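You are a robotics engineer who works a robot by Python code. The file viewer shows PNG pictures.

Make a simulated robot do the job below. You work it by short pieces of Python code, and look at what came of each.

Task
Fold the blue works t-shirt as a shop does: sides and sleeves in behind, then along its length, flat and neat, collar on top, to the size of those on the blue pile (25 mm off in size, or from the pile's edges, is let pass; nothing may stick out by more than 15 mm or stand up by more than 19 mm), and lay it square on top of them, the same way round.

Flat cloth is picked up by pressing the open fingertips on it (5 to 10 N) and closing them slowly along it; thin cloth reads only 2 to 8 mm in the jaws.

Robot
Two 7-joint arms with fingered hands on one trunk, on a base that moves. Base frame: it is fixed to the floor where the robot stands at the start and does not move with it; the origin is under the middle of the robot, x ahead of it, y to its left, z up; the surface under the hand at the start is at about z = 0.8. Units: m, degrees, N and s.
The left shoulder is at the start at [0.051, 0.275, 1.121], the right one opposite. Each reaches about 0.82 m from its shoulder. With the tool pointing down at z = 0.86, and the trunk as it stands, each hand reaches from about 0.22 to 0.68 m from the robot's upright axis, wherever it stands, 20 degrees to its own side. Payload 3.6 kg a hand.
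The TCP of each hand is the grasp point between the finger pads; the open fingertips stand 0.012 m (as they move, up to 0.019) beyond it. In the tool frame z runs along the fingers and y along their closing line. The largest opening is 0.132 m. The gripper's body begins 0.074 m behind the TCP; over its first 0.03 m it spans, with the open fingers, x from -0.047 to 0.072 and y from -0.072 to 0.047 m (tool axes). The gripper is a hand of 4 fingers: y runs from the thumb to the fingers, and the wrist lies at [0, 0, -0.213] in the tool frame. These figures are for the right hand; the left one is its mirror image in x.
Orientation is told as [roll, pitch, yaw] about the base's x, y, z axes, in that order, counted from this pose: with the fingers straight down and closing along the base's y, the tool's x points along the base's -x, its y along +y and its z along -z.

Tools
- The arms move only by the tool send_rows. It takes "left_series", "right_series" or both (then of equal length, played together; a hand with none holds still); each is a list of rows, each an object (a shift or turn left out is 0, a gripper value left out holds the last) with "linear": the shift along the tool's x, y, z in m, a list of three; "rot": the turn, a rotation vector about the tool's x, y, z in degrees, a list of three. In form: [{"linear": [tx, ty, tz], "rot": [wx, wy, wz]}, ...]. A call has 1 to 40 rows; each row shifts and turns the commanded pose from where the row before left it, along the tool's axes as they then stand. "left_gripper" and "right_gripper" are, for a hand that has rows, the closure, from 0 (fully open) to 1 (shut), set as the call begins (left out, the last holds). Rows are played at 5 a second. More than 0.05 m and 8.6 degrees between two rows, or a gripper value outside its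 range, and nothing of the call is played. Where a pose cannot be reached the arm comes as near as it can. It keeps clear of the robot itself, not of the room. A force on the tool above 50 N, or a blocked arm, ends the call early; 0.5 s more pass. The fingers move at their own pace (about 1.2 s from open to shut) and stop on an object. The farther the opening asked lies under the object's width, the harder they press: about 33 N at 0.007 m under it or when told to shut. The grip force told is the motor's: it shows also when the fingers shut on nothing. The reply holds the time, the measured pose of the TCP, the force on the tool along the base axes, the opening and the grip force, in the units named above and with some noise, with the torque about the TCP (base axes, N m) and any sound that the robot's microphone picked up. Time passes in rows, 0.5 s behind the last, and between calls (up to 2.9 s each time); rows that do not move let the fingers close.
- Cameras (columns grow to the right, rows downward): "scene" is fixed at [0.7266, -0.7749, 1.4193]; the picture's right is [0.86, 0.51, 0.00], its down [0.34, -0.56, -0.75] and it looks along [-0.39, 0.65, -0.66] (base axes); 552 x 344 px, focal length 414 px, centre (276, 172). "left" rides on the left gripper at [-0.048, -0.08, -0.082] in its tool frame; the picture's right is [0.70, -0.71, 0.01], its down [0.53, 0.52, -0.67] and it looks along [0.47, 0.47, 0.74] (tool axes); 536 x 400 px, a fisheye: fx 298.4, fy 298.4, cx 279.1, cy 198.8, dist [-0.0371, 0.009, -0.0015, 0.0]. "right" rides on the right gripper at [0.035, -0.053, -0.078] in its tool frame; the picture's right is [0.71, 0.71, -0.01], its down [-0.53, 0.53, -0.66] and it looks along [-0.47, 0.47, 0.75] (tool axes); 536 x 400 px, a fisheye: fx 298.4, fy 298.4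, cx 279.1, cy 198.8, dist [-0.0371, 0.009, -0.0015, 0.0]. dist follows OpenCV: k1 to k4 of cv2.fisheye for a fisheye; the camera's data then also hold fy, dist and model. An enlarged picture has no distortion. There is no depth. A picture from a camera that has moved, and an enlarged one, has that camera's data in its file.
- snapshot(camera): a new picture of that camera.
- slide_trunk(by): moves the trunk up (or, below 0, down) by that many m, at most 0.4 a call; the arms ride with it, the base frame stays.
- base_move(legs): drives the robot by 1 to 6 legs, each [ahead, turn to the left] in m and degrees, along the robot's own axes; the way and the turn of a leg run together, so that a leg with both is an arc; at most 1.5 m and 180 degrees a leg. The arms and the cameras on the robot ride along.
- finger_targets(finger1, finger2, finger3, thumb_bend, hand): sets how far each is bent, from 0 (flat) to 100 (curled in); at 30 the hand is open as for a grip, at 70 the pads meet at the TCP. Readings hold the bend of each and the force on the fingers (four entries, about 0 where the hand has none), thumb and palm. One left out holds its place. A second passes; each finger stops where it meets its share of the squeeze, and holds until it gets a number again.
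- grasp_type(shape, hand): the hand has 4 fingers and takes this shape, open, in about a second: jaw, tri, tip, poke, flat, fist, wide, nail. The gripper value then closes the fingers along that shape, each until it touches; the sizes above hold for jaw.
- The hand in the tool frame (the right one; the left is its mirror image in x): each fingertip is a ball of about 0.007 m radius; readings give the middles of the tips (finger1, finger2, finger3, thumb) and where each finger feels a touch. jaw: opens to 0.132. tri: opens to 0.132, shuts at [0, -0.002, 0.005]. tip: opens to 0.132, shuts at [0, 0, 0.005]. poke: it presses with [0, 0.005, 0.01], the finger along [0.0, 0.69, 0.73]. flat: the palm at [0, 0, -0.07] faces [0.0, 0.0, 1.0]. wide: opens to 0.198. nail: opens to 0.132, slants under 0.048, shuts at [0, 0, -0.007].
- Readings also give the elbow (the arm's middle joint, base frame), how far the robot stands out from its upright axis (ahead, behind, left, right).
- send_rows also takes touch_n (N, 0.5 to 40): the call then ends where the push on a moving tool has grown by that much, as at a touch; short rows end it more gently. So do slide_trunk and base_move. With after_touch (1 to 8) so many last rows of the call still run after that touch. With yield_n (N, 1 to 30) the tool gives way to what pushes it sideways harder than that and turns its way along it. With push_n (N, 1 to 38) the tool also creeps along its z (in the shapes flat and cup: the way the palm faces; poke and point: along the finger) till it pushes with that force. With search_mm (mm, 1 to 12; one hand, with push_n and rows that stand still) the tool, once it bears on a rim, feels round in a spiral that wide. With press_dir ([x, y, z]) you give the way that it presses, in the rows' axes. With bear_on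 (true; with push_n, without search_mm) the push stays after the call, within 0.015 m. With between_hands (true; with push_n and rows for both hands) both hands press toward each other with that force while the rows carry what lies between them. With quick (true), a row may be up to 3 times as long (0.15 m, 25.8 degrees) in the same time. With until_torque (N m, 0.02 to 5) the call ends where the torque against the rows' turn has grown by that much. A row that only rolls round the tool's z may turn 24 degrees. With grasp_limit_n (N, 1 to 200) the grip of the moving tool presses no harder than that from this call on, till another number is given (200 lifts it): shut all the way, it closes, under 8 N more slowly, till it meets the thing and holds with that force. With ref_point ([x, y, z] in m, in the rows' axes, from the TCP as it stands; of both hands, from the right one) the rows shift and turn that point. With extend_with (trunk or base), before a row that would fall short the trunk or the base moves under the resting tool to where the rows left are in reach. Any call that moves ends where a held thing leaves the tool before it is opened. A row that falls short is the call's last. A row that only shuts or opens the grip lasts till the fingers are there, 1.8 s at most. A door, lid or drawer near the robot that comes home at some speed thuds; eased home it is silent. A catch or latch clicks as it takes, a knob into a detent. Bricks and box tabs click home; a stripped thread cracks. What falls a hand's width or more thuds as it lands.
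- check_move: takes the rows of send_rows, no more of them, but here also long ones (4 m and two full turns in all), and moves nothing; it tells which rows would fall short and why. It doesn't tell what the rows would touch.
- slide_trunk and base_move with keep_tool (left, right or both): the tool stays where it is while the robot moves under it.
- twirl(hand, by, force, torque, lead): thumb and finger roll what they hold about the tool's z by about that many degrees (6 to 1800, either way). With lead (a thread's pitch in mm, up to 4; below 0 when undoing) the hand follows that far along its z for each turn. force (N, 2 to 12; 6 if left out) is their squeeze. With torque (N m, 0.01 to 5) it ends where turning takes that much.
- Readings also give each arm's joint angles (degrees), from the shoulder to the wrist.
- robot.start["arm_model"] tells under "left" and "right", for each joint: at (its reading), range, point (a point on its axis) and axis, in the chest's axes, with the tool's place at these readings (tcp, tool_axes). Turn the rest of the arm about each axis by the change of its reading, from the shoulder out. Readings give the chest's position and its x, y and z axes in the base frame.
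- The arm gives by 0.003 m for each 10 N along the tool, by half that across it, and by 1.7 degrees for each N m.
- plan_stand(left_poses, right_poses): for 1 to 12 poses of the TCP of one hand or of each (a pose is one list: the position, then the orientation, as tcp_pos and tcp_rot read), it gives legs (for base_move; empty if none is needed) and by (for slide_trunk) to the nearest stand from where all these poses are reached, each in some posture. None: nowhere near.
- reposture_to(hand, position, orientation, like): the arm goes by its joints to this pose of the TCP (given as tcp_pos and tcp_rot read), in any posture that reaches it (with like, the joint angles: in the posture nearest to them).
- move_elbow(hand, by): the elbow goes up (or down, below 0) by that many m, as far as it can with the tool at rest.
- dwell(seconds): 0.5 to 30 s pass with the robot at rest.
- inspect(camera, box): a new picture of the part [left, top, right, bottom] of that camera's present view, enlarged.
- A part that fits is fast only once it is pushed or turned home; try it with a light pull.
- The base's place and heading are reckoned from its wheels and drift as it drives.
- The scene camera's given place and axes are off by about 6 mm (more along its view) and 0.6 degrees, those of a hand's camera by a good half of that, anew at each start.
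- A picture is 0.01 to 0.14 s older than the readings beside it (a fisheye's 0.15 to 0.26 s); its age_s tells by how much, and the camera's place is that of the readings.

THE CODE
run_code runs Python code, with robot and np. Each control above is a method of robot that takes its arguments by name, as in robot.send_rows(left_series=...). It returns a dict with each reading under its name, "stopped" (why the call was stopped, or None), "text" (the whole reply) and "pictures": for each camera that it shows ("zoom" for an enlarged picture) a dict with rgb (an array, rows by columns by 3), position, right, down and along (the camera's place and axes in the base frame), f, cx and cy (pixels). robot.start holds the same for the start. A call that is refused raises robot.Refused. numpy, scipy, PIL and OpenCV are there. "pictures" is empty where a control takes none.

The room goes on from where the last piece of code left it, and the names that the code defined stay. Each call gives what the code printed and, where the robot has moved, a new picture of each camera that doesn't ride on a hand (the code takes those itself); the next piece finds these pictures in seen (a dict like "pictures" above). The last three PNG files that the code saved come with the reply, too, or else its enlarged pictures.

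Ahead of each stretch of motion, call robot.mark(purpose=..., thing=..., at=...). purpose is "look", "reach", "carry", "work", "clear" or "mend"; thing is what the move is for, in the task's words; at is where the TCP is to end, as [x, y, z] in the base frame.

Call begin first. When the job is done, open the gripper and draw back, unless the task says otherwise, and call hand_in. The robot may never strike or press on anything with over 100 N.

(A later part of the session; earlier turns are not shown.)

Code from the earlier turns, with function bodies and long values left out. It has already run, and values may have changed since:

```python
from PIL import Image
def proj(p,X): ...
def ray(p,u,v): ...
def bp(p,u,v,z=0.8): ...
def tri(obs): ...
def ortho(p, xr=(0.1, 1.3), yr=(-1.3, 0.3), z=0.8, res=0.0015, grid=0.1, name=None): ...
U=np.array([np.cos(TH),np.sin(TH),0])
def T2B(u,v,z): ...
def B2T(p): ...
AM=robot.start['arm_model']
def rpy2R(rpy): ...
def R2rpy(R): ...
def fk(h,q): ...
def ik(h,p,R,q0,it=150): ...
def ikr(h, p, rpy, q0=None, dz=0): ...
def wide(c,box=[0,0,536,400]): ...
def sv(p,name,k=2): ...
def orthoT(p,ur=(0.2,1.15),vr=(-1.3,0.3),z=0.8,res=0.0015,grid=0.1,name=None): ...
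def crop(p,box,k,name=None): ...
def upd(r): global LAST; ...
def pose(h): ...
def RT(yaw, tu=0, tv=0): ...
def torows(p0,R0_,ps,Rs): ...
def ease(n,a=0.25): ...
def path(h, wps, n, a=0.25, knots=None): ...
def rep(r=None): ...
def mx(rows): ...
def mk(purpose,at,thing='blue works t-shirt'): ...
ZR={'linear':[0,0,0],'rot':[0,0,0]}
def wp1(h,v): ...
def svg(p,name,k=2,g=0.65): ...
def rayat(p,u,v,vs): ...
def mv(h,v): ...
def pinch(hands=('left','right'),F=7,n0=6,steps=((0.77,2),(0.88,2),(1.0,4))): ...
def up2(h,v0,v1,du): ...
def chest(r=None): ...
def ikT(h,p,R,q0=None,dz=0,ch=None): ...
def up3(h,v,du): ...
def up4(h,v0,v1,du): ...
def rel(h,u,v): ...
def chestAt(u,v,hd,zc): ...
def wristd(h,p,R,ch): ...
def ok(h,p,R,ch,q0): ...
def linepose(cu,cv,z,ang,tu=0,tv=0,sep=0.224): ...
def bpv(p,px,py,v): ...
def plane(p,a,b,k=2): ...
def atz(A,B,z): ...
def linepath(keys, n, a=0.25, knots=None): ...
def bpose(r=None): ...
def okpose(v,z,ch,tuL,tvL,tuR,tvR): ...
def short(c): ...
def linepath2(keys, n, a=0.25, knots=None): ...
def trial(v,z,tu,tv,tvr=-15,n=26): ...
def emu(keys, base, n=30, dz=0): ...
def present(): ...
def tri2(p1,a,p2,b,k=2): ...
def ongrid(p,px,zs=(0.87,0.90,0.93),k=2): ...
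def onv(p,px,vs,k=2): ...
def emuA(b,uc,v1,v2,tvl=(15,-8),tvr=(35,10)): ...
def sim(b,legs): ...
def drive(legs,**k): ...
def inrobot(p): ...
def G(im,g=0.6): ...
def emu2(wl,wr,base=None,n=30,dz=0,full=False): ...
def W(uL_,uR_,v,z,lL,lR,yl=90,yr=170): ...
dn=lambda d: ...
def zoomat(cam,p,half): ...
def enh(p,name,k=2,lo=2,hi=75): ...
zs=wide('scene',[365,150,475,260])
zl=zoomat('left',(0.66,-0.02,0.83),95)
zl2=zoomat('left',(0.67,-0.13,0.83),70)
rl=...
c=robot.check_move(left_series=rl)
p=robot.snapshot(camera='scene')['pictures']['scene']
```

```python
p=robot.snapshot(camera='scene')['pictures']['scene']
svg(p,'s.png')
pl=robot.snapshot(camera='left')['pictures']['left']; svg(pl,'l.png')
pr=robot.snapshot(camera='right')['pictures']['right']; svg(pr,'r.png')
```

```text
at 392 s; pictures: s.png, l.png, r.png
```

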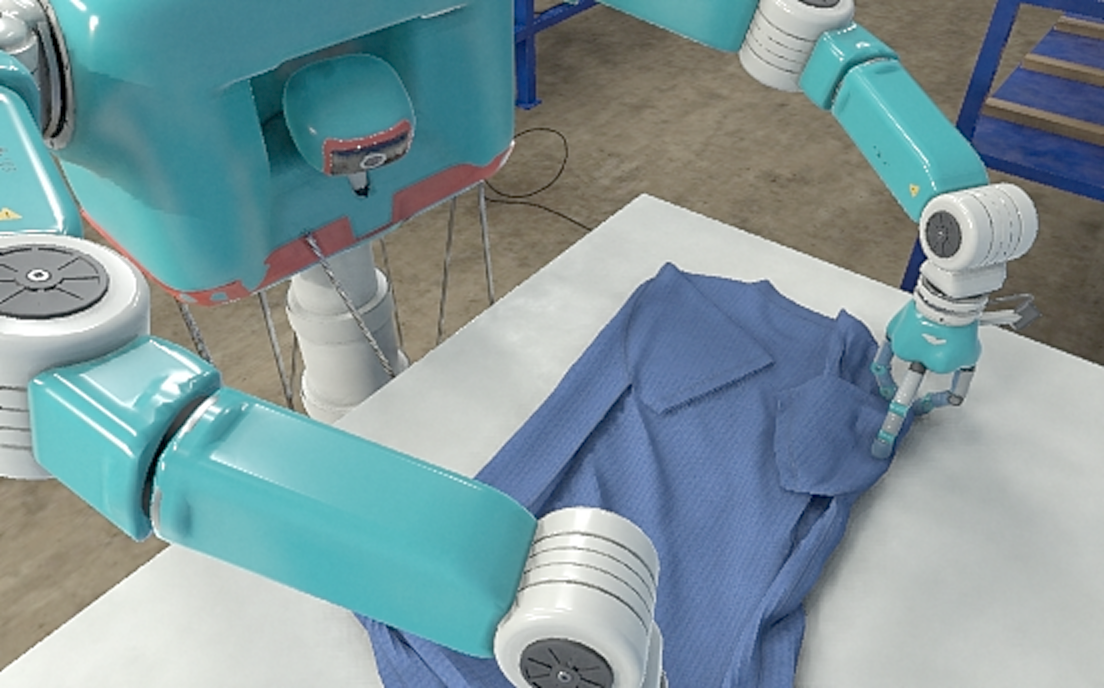

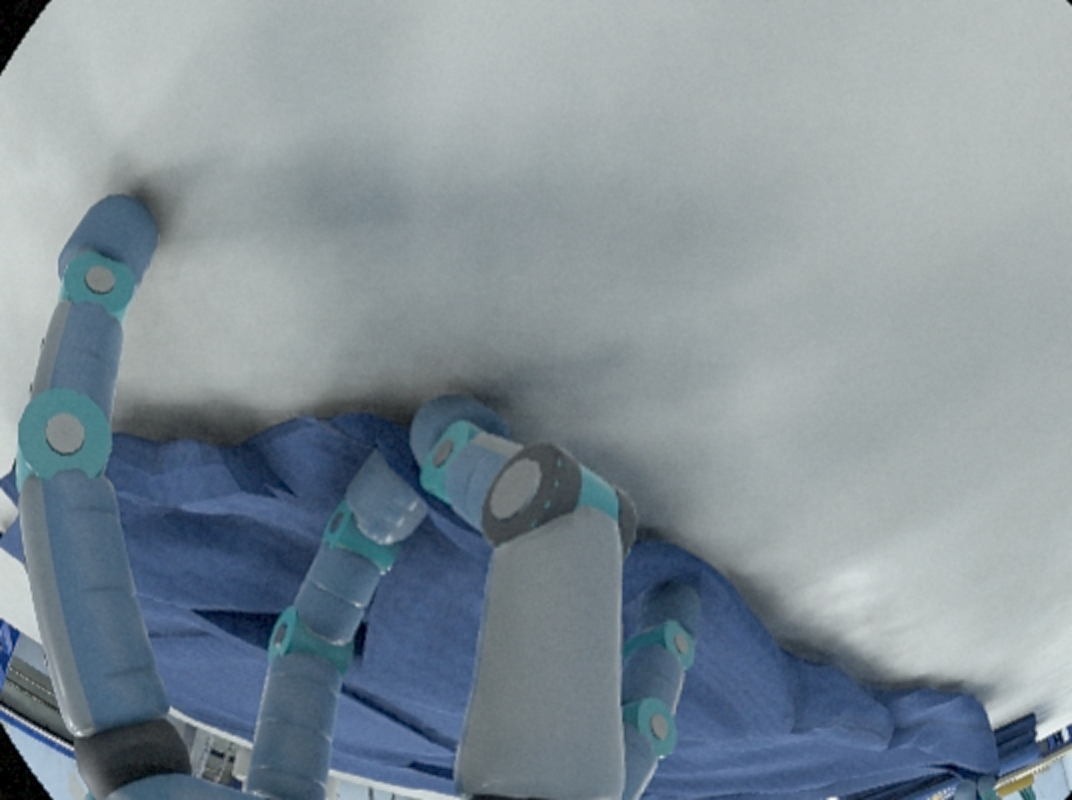

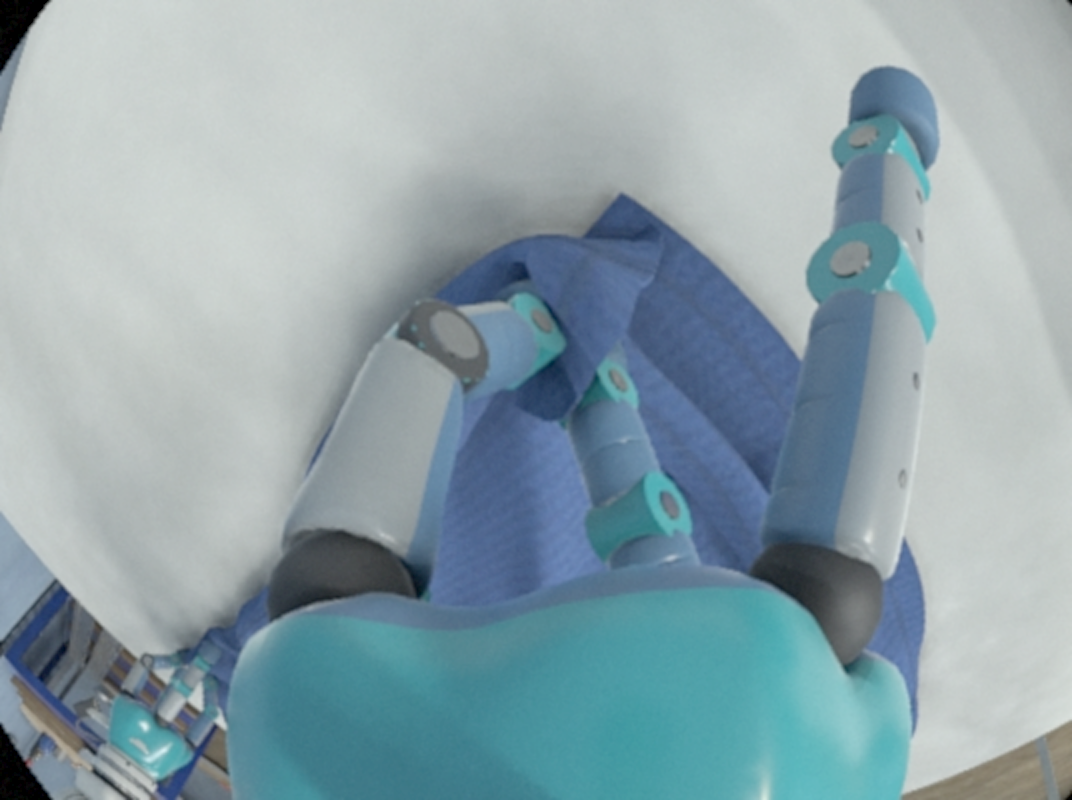

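```python
print(bpose(), chest()[0])
for tu,zl,ua in [(30,1.28,0.52),(45,1.28,0.52),(60,1.30,0.55),(60,1.36,0.55),(75,1.38,0.58)]:
    wl=[((0.725,0.012,0.90),RT(90,5)),((0.64,0.015,1.10),RT(90,tu*0.6)),((ua,0.02,zl),RT(90,tu))]
    wr=[((0.745,-0.515,0.94),RT(90,18)),((0.65,-0.53,1.11),RT(90,max(20,tu*0.6))),((ua,-0.535,zl-0.03),RT(90,tu))]
    L=path('left',wl,22,knots=[0,.2,.6,1]);Rr=path('right',wr,22,knots=[0,.2,.6,1])
    print(tu,zl,mx(L),mx(Rr),short(robot.check_move(left_series=L,right_series=Rr))[:300])
    print('   ',ikT('left',*wl[-1]),ikT('right',*wr[-1]))
```

```text
(np.float64(0.1232), np.float64(-0.2124), np.float64(-6.7)) [ 0.1032 -0.228   1.1602]
30 1.28 (np.float64(0.034), np.float64(2.0)) (np.float64(0.032), np.float64(1.5)) OK
    (array([131.,  86., -78., 120., -69.,  97.,  70.]), 0.0, 0.0, array([0.33, 0.28, 1.37])) (array([120.,  84., -77., 114., -74.,  86.,  52.]), 0.0, 0.0, array([ 0.24, -0.74,  1.34]))
45 1.28 (np.float64(0.034), np.float64(3.3)) (np.float64(0.032), np.float64(2.7)) OK
    (array([127.,  90., -71., 132., -81.,  94.,  77.]), 0.0, 0.0, array([0.32, 0.29, 1.35])) (array([112.,  91., -68., 127., -87.,  79.,  60.]), 0.0, 0.0, array([ 0.21, -0.76,  1.32]))
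60 1.3 (np.float64(0.034), np.float64(4.7)) (np.float64(0.032), np.float64(3.6)) OK
    (array([122.,  90., -68., 137., -97.,  90.,  80.]), 0.0, 0.0, array([0.32, 0.3 , 1.34])) (array([ 105.,   91.,  -63.,  131., -104.,   71.,   66.]), 0.0, 0.0, array([ 0.21, -0.77,  1.31]))
60 1.36 (np.float64(0.042), np.float64(4.7)) (np.float64(0.037), np.float64(3.6)) OK
    (array([130.,  88., -69., 126., -93.,  93.,  72.]), 0.0, 0.0, array([0.32, 0.29, 1.36])) (array([114.,  89., -64., 122., -97.,  76.,  59.]), 0.0, 0.0, array([ 0.22, -0.76,  1.33]))
75 1.38 (np.float64(0.044), np.float64(6.0)) (np.float64(0.039), np.float64(4.5)) OK
    (array([ 124.,   89.,  -66.,  131., -111.,   88.,   76.]), 0.0, 0.0, array([0.33, 0.29, 1.35])) (array([ 106.,   89.,  -61.,  126., -116.,   67.,   66.]), 0.0, 0.0, array([ 0.22, -0.76,  1.31]))
at 392 s; pictures: scene
```

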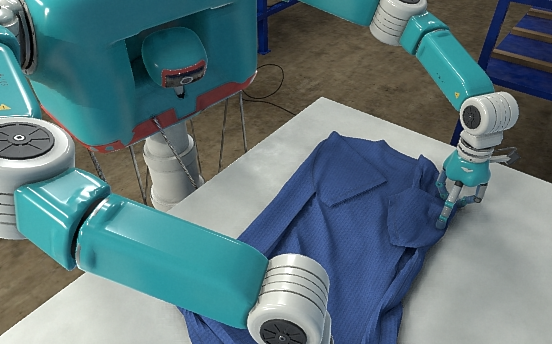

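```python
tu,zl,ua=25,1.27,0.52
wl=[((0.725,0.012,0.90),RT(90,5)),((0.64,0.015,1.10),RT(90,tu*0.6)),((ua,0.02,zl),RT(90,tu))]
wr=[((0.745,-0.515,0.94),RT(90,18)),((0.65,-0.53,1.11),RT(90,21)),((ua,-0.535,zl-0.02),RT(90,tu))]
L=path('left',wl,22,knots=[0,.2,.6,1]);Rr=path('right',wr,22,knots=[0,.2,.6,1])
print(short(robot.check_move(left_series=L,right_series=Rr)))
mk('mend',(ua,0.02,zl))
r=upd(robot.send_rows(left_series=L,right_series=Rr));rep()
p=robot.snapshot(camera='scene')['pictures']['scene'];svg(p,'s.png')
pl=robot.snapshot(camera='left')['pictures']['left']; svg(pl,'l.png')
pr=robot.snapshot(camera='right')['pictures']['right']; svg(pr,'r.png')
```

```text
OK
t 396.8 stopped None
left [0.5178 0.0185 1.2652] rot [-24.6, -0.5, 82.6] F [-0.3 -0.9 -0.8] open 0.0141 grip 32.4 q [114.  82. -58. 119. -69. 106.  73.]
right [ 0.5174 -0.5348  1.2473] rot [-24.8, 0.0, 82.9] F [-0.2  0.5 -0.9] open 0.0 grip 33.0 q [117.  82. -73. 111. -72.  92.  50.]
at 398 s; pictures: scene, s.png, l.png, r.png
```

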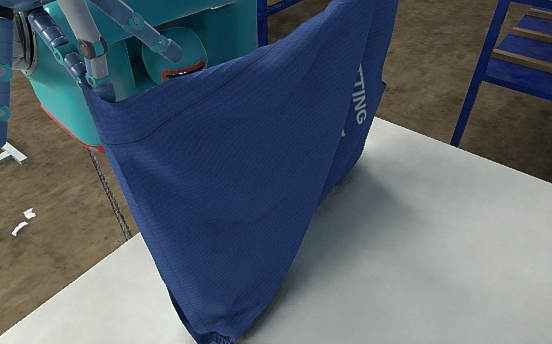

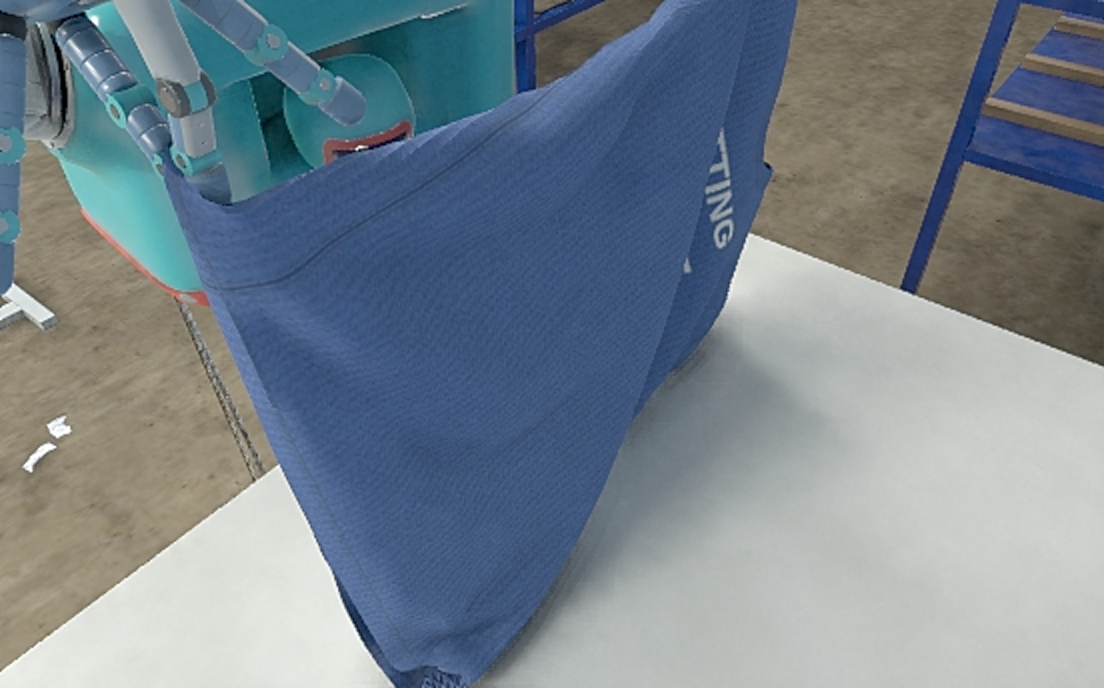

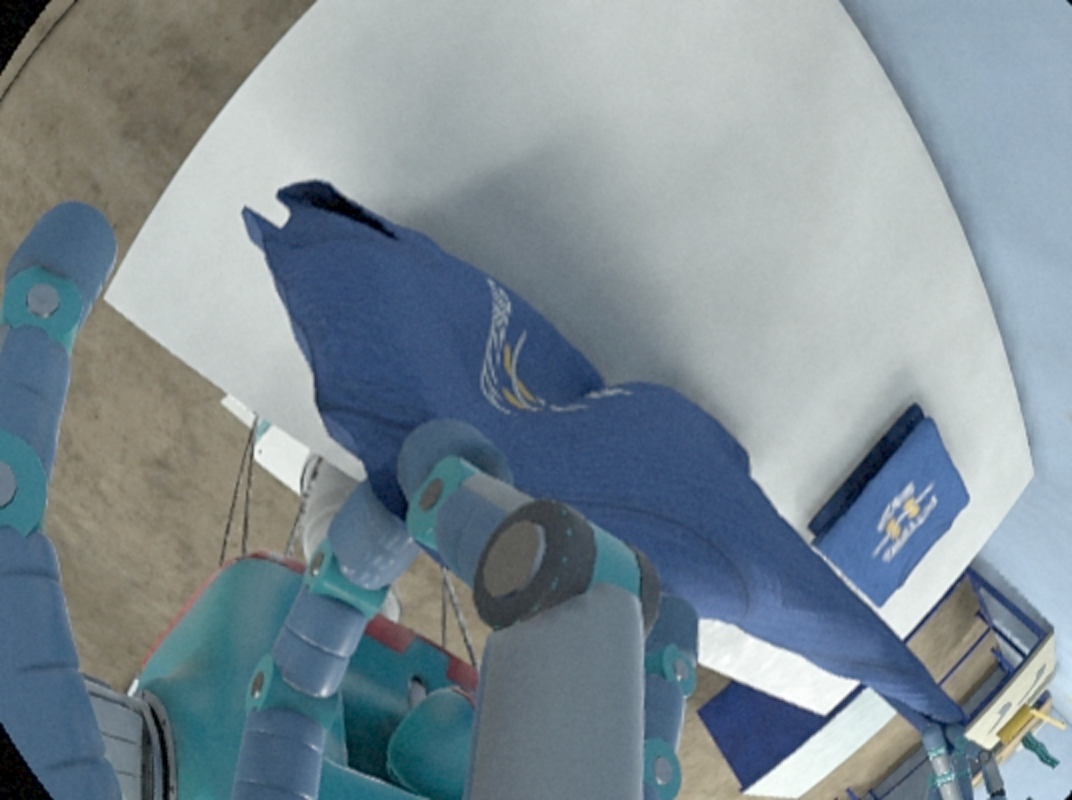

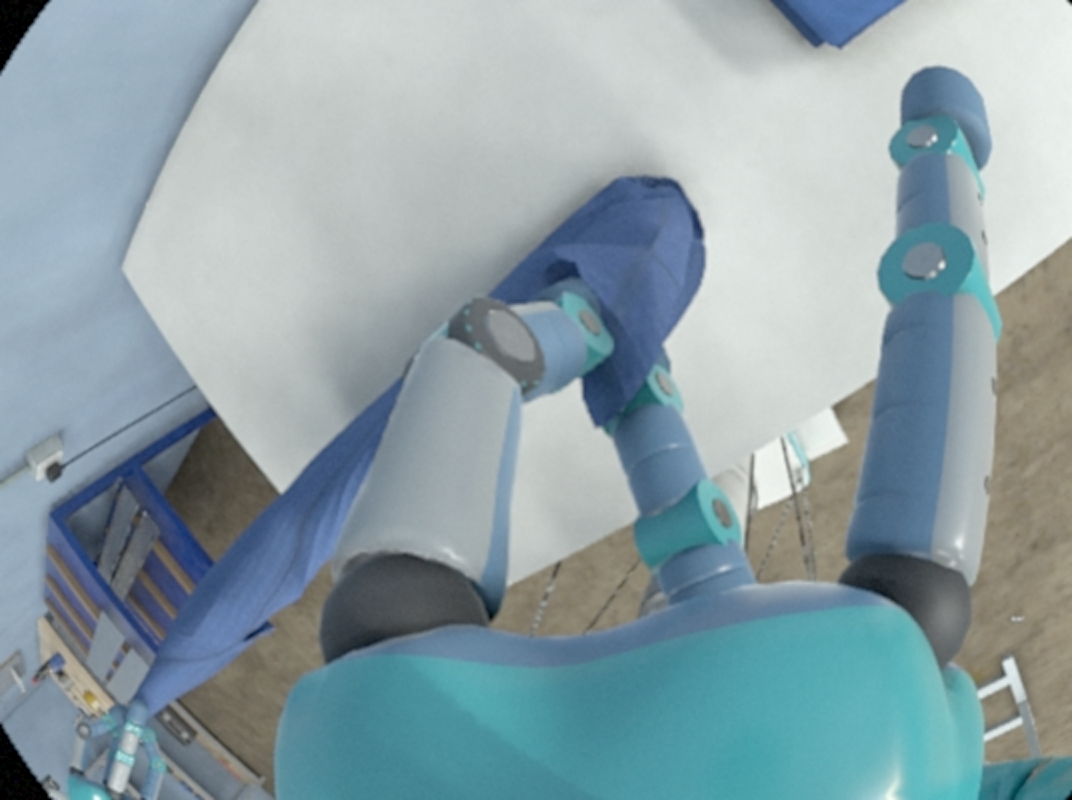

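```python
z1=wide('left',[90,60,260,230]);svg(z1,'a.png',k=1)
z2=wide('right',[250,60,400,190]);svg(z2,'b.png',k=1)
z3=wide('scene',[150,230,330,344]);svg(z3,'c.png',k=1)
print(z1['rgb'].shape)
```

```text
(536, 536, 3)
at 398 s; pictures: a.png, b.png, c.png
```

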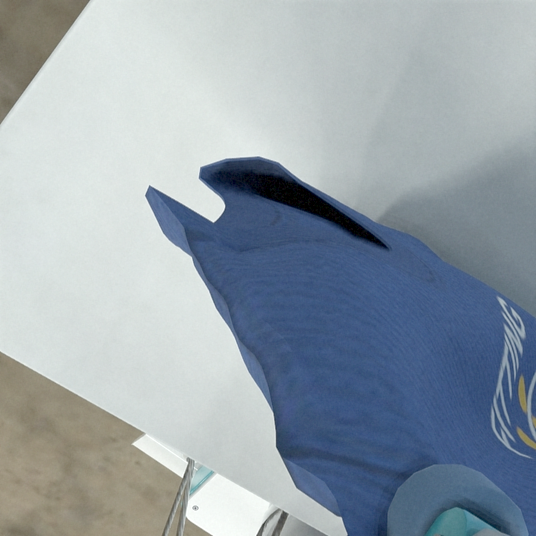

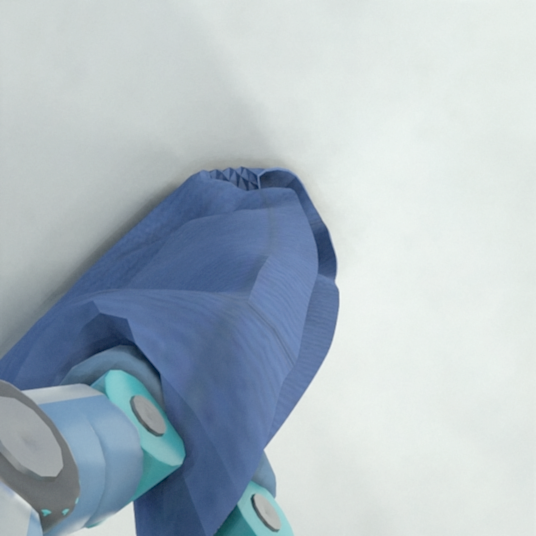

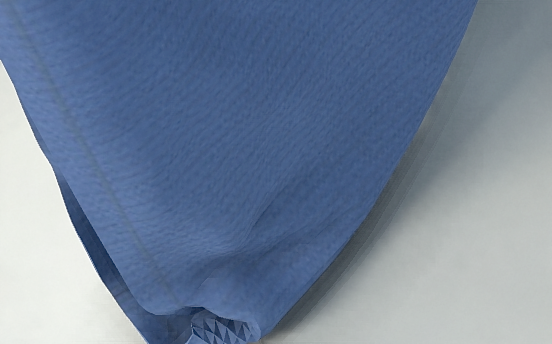

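```python
print(AM['left']['range'])
for tu,zl,ua in [(35,1.40,0.46),(50,1.40,0.46),(60,1.40,0.48),(60,1.42,0.44)]:
    wl=[((ua,0.025,zl),RT(90,tu))]
    wr=[((ua,-0.535,zl-0.05),RT(90,tu))]
    L=path('left',wl,9);Rr=path('right',wr,9)
    print(tu,zl,mx(L),mx(Rr),short(robot.check_move(left_series=L,right_series=Rr))[:300])
    print('   ',ikT('left',*wl[-1]),ikT('right',*wr[-1]))
```

```text
[[-66.0, 170.0], [-23.0, 147.0], [-147.0, 147.0], [2.0, 144.0], [-164.0, 164.0], [-115.0, 115.0], [-172.0, 172.0]]
35 1.4 (np.float64(0.022), np.float64(1.5)) (np.float64(0.017), np.float64(1.5)) OK
    (array([148.,  82., -76., 106., -62., 111.,  67.]), 0.0, 0.0, array([0.3 , 0.26, 1.41])) (array([133.,  87., -73., 110., -67.,  98.,  51.]), 0.0, 0.0, array([ 0.2 , -0.74,  1.37]))
50 1.4 (np.float64(0.022), np.float64(3.7)) (np.float64(0.017), np.float64(3.7)) OK
    (array([145.,  86., -68., 118., -72., 107.,  71.]), 0.0, 0.0, array([0.3 , 0.27, 1.39])) (array([125.,  93., -61., 122., -77.,  90.,  56.]), 0.0, 0.0, array([ 0.18, -0.76,  1.34]))
60 1.4 (np.float64(0.021), np.float64(5.2)) (np.float64(0.016), np.float64(5.2)) OK
    (array([141.,  88., -65., 125., -82., 103.,  73.]), 0.0, 0.0, array([0.3 , 0.28, 1.38])) (array([117.,  95., -56., 128., -87.,  83.,  60.]), 0.0, 0.0, array([ 0.18, -0.77,  1.33]))
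60 1.42 (np.float64(0.026), np.float64(5.2)) (np.float64(0.021), np.float64(5.2)) OK
    (array([147.,  86., -63., 123., -76., 108.,  74.]), 0.0, 0.0, array([0.29, 0.28, 1.39])) (array([121.,  97., -51., 128., -81.,  88.,  59.]), 0.0, 0.0, array([ 0.17, -0.77,  1.33]))
at 398 s; pictures: scene
```

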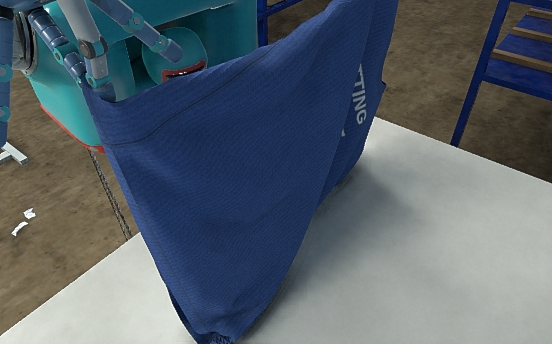

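```python
tu,zl,ua=50,1.40,0.43
L=path('left',[((ua,0.025,zl),RT(90,tu))],9);Rr=path('right',[((ua,-0.535,zl-0.05),RT(90,tu))],9)
print(short(robot.check_move(left_series=L,right_series=Rr)))
mk('mend',(ua,0.025,zl))
r=upd(robot.send_rows(left_series=L,right_series=Rr));rep()
p=robot.snapshot(camera='scene')['pictures']['scene'];svg(p,'s.png')
pl=robot.snapshot(camera='left')['pictures']['left']; svg(pl,'l.png')
pr=robot.snapshot(camera='right')['pictures']['right']; svg(pr,'r.png')
```

```text
OK
t 400.4 stopped None
left [0.4273 0.0251 1.3995] rot [-50.1, -0.3, 82.7] F [-0.6 -1.4 -0.1] open 0.0137 grip 33.8 q [144.  85. -60. 120. -68. 112.  76.]
right [ 0.4275 -0.5348  1.3499] rot [-50.1, -0.1, 82.6] F [-0.2  0.6 -0.8] open 0.0 grip 32.9 q [129.  96. -61. 126. -73.  92.  58.]
at 402 s; pictures: scene, s.png, l.png, r.png
```

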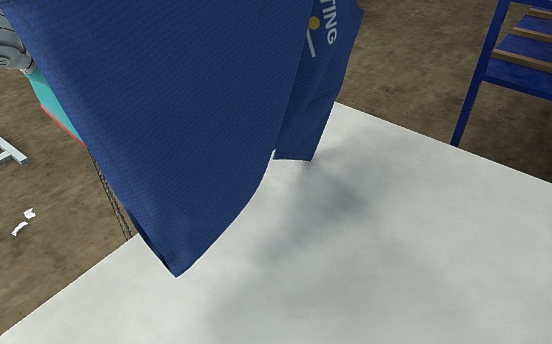

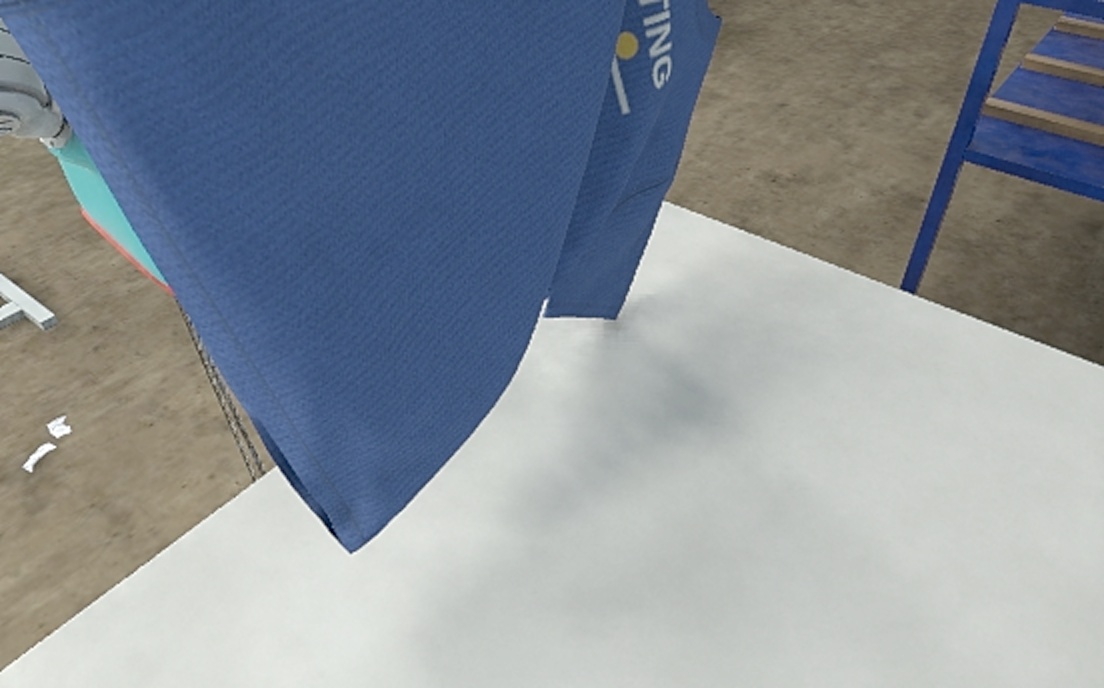

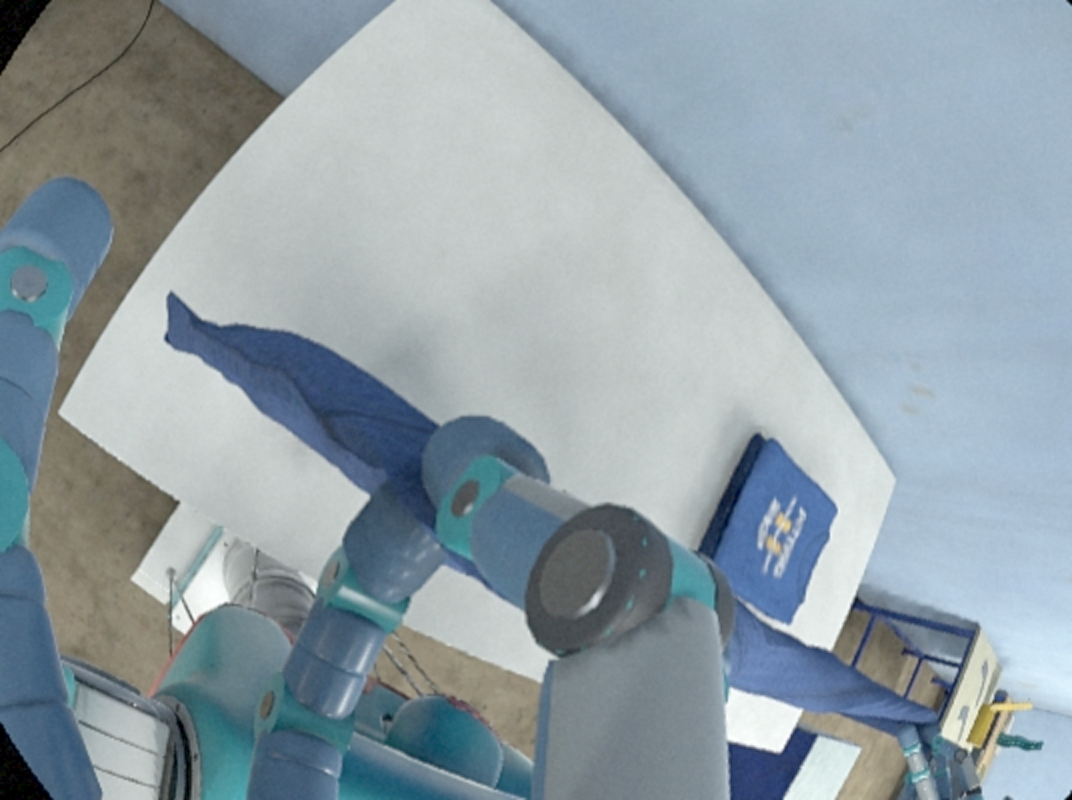

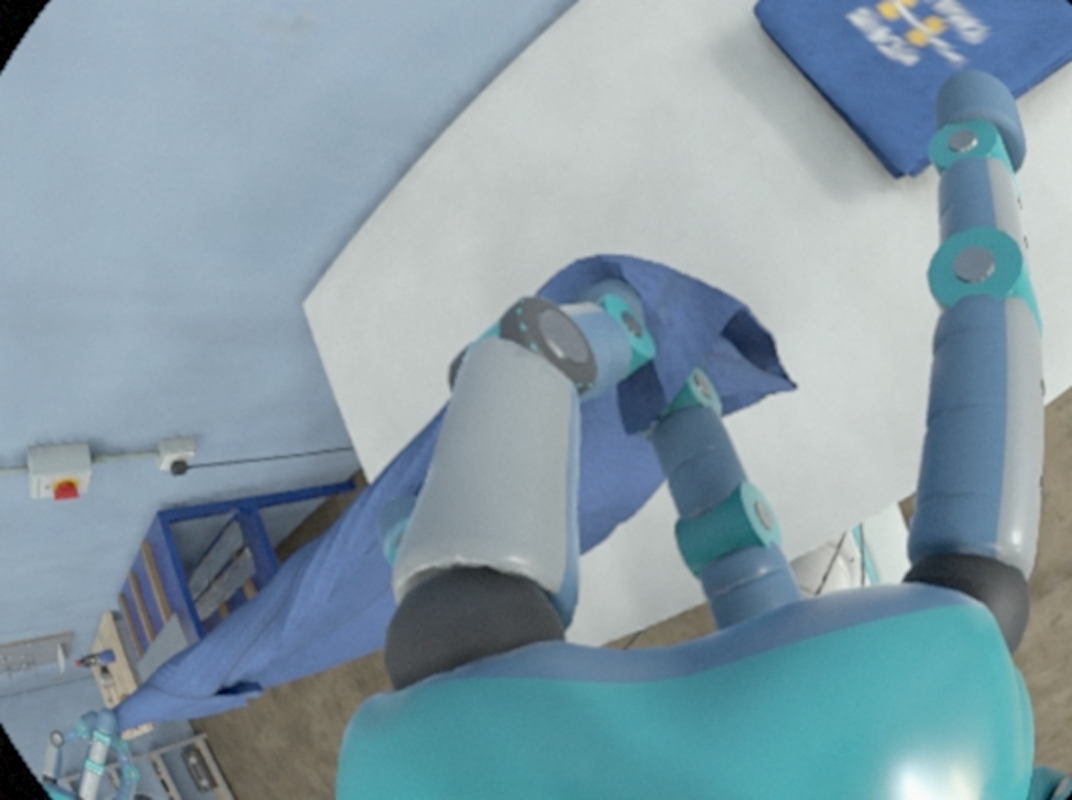

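```python
print(tri2(p,(352,552),pr,(795,386)))
def bpu(p,px,py,u):
    d=ray(p,px,py);o=np.array(p['position']);t=(u-o@U)/(d@U);return B2T(o+t*d)
for nm,(x,y) in dict(hem=(352,552),tip=(616,318),cuff=(545,316),collar=(720,15)).items():
    print(nm,[bpu(p,x/2,y/2,u).round(3) for u in (0.40,0.43,0.46)])
```

```text
(array([ 0.451, -0.478,  0.858]), np.float64(0.017))
hem [array([ 0.4  , -0.44 ,  0.779]), array([ 0.43 , -0.457,  0.825]), array([ 0.46 , -0.474,  0.871])]
tip [array([ 0.4  , -0.017,  0.782]), array([ 0.43 , -0.064,  0.828]), array([ 0.46 , -0.112,  0.873])]
cuff [array([ 0.4  , -0.155,  0.874]), array([ 0.43 , -0.193,  0.913]), array([ 0.46 , -0.23 ,  0.952])]
collar [array([0.4  , 0.153, 1.098]), array([0.43 , 0.094, 1.121]), array([0.46 , 0.034, 1.144])]
at 402 s; pictures: none, as the robot has not moved
```

```python
wl=[((0.53,0.025,1.30),RT(90,42)),((0.68,0.025,1.12),RT(90,32)),((0.80,0.025,0.93),RT(90,24)),((0.83,0.025,0.835),RT(90,22))]
wr=[((0.53,-0.535,1.235),RT(90,42)),((0.68,-0.535,1.075),RT(90,32)),((0.80,-0.535,0.92),RT(90,26)),((0.83,-0.535,0.843),RT(90,25))]
kn=[0,.2,.53,.86,1]
L=path('left',wl,26,a=0.15,knots=kn);Rr=path('right',wr,26,a=0.15,knots=kn)
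c=short(robot.check_move(left_series=L,right_series=Rr));print(mx(L),mx(Rr),c)
if c=='OK':
    mk('mend',(0.83,0.025,0.835))
    r=upd(robot.send_rows(left_series=L,right_series=Rr));rep()
    p=robot.snapshot(camera='scene')['pictures']['scene'];svg(p,'s.png')
    pl=robot.snapshot(camera='left')['pictures']['left']; svg(pl,'l.png')
    pr=robot.snapshot(camera='right')['pictures']['right']; svg(pr,'r.png')
```

```text
(np.float64(0.032), np.float64(1.8)) (np.float64(0.035), np.float64(1.8)) right hand would fall short: row 23, 24, 25 (row 23: the arm is stretched; short by 0.006 m and 0.0 degrees; the last pose is in reach with the trunk moved by -0.1 m; with extend_with the robot looks for a place from which the rows are in reach)
at 402 s; pictures: scene
```

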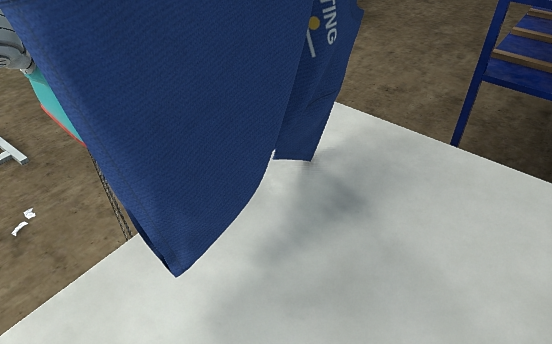

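```python
wl=[((0.53,0.025,1.30),RT(90,42)),((0.68,0.025,1.12),RT(90,32)),((0.80,0.025,0.93),RT(90,24)),((0.83,0.025,0.835),RT(90,22))]
wr=[((0.53,-0.535,1.235),RT(90,42)),((0.675,-0.535,1.075),RT(90,32)),((0.785,-0.535,0.92),RT(90,27)),((0.81,-0.535,0.845),RT(90,26))]
L=path('left',wl,26,a=0.15,knots=kn);Rr=path('right',wr,26,a=0.15,knots=kn)
c=short(robot.check_move(left_series=L,right_series=Rr));print(mx(L),mx(Rr),c)
if c=='OK':
    mk('mend',(0.83,0.025,0.835))
    r=upd(robot.send_rows(left_series=L,right_series=Rr));rep()
    p=robot.snapshot(camera='scene')['pictures']['scene'];svg(p,'s.png')
    pl=robot.snapshot(camera='left')['pictures']['left']; svg(pl,'l.png')
    pr=robot.snapshot(camera='right')['pictures']['right']; svg(pr,'r.png')
```

```text
(np.float64(0.032), np.float64(1.8)) (np.float64(0.035), np.float64(1.8)) OK
t 407.6 stopped None
left [0.837  0.0225 0.8394] rot [-22.2, 0.2, 82.6] F [-0.2 -0.4  0.9] open 0.0137 grip 33.4 q [ 76.  40. -86.  48. -96.  52.  36.]
right [ 0.8166 -0.5345  0.8482] rot [-26.4, 0.0, 82.8] F [-0.2  0.1 -0.1] open 0.0 grip 32.5 q [ 78.  22. -82.  22. -89.  49.  10.]
at 408 s; pictures: scene, s.png, l.png, r.png
```

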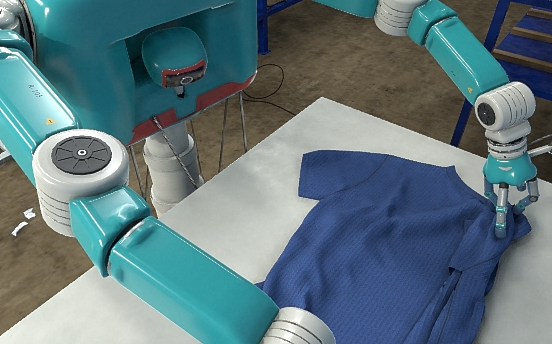

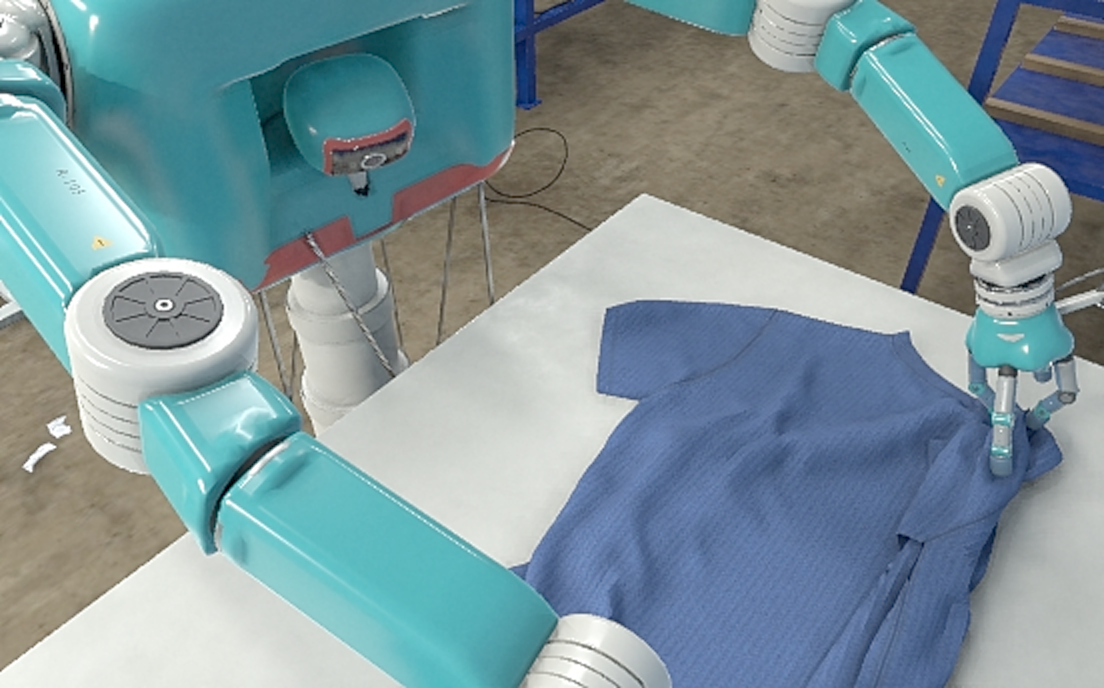

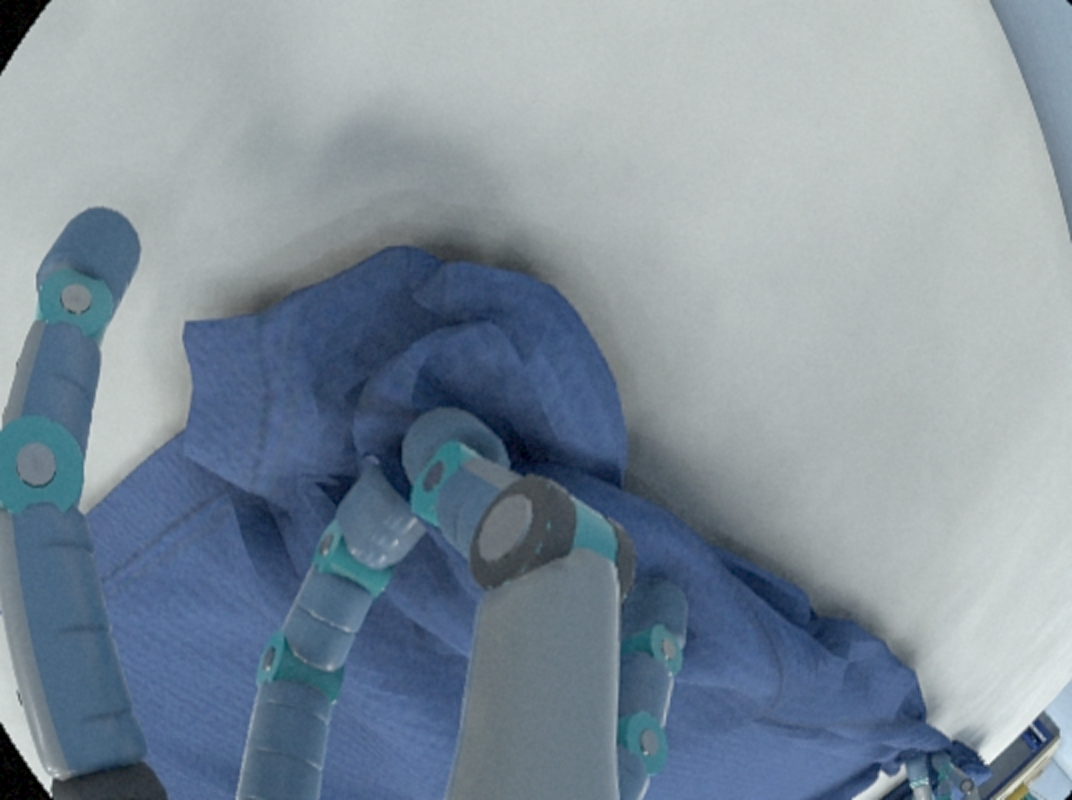

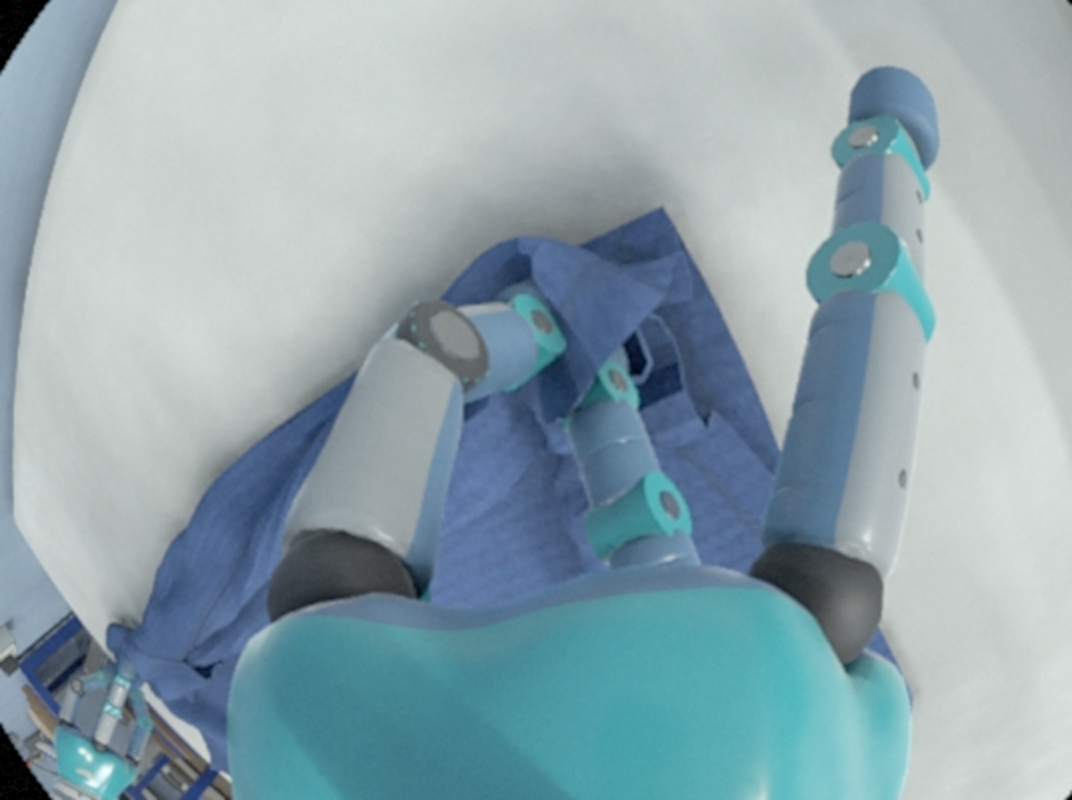

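```python
for nm,(x,y) in dict(tip=(607,308),tip2=(640,300),cuff=(598,392),sh=(776,310),arm=(640,400),collar=(905,332),side=(530,562)).items():
    print(nm,B2T(bp(p,x/2,y/2,0.803)).round(3))
im=orthoT(p,ur=(0.25,0.95),vr=(-0.65,0.25),res=0.001,name=None);Image.fromarray(G(im)).save('o.png')
```

```text
tip [ 0.395 -0.03   0.803]
tip2 [0.417 0.007 0.803]
cuff [ 0.469 -0.153  0.803]
sh [0.555 0.091 0.803]
arm [ 0.511 -0.135  0.803]
collar [0.691 0.145 0.803]
side [ 0.546 -0.361  0.803]
at 408 s; pictures: o.png
```

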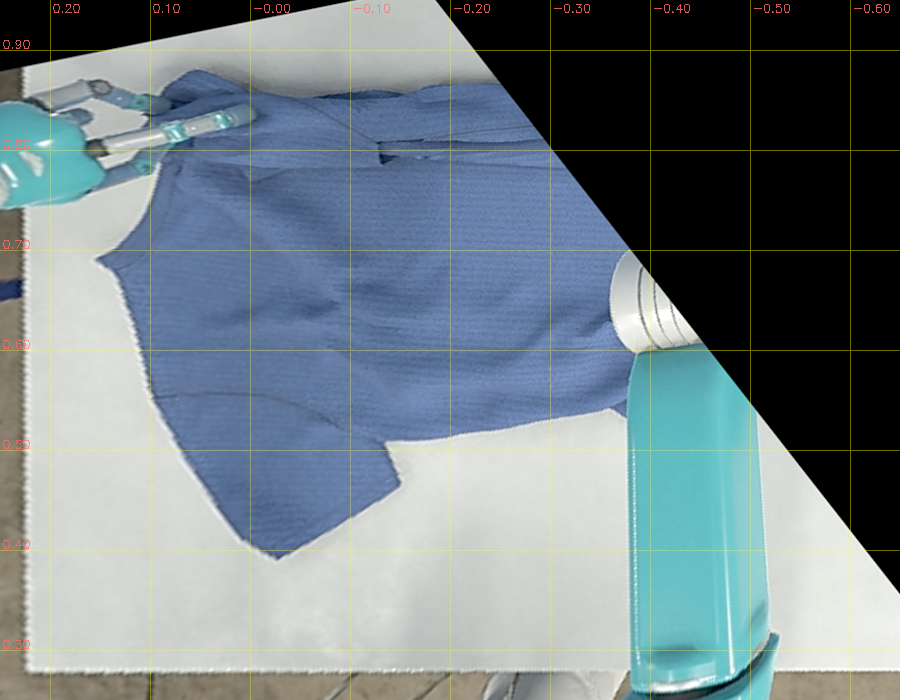

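```python
mk('clear',(0.83,0.023,0.85))
r=upd(robot.send_rows(left_series=[ZR]*3,right_series=[ZR]*3,left_gripper=0.62,right_gripper=0.62));rep()
wl=[((0.815,0.02,0.90),RT(90,18)),((0.62,0.0,0.95),RT(90,6)),((0.43,-0.022,0.89),RT(90))]
wr=[((0.795,-0.535,0.91),RT(90,22)),((0.66,-0.53,0.97),RT(90,8)),((0.52,-0.50,0.95),RT(90))]
L=path('left',wl,17,knots=[0,.18,.6,1]);Rr=path('right',wr,17,knots=[0,.18,.6,1])
c=short(robot.check_move(left_series=L,right_series=Rr));print(mx(L),mx(Rr),c)
if c=='OK':
    mk('reach',(0.43,-0.022,0.89))
    r=upd(robot.send_rows(left_series=L,right_series=Rr,left_gripper=0.66,right_gripper=0.66));rep()
    p=robot.snapshot(camera='scene')['pictures']['scene'];svg(p,'s.png')
    pl=robot.snapshot(camera='left')['pictures']['left']; svg(pl,'l.png')
    pr=robot.snapshot(camera='right')['pictures']['right']; svg(pr,'r.png')
```

```text
t 409.5 stopped None
left [0.8369 0.0223 0.8395] rot [-22.2, 0.1, 82.6] F [-0.5 -0.2  0.5] open 0.0509 grip 0.1 q [ 76.  40. -86.  48. -97.  52.  36.]
right [ 0.8163 -0.5348  0.8483] rot [-26.4, 0.1, 82.7] F [-0.2  0.1 -0.2] open 0.0521 grip 0.0 q [ 78.  22. -82.  23. -89.  49.  10.]
(np.float64(0.044), np.float64(2.2)) (np.float64(0.031), np.float64(2.6)) OK
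t 413.3 stopped None
left [ 0.4288 -0.0251  0.8872] rot [0.0, 0.3, 83.2] F [-0.4 -0.3  0.1] open 0.0448 grip 0.0 q [  81.   66.  -93.  142. -104.   71.  101.]
right [ 0.5184 -0.5022  0.9494] rot [0.2, 0.1, 83.0] F [-0.2 -0.  -0.1] open 0.0445 grip 0.2 q [ 89.  65. -88. 113. -84.  76.  57.]
at 413 s; pictures: scene, s.png, l.png, r.png
```

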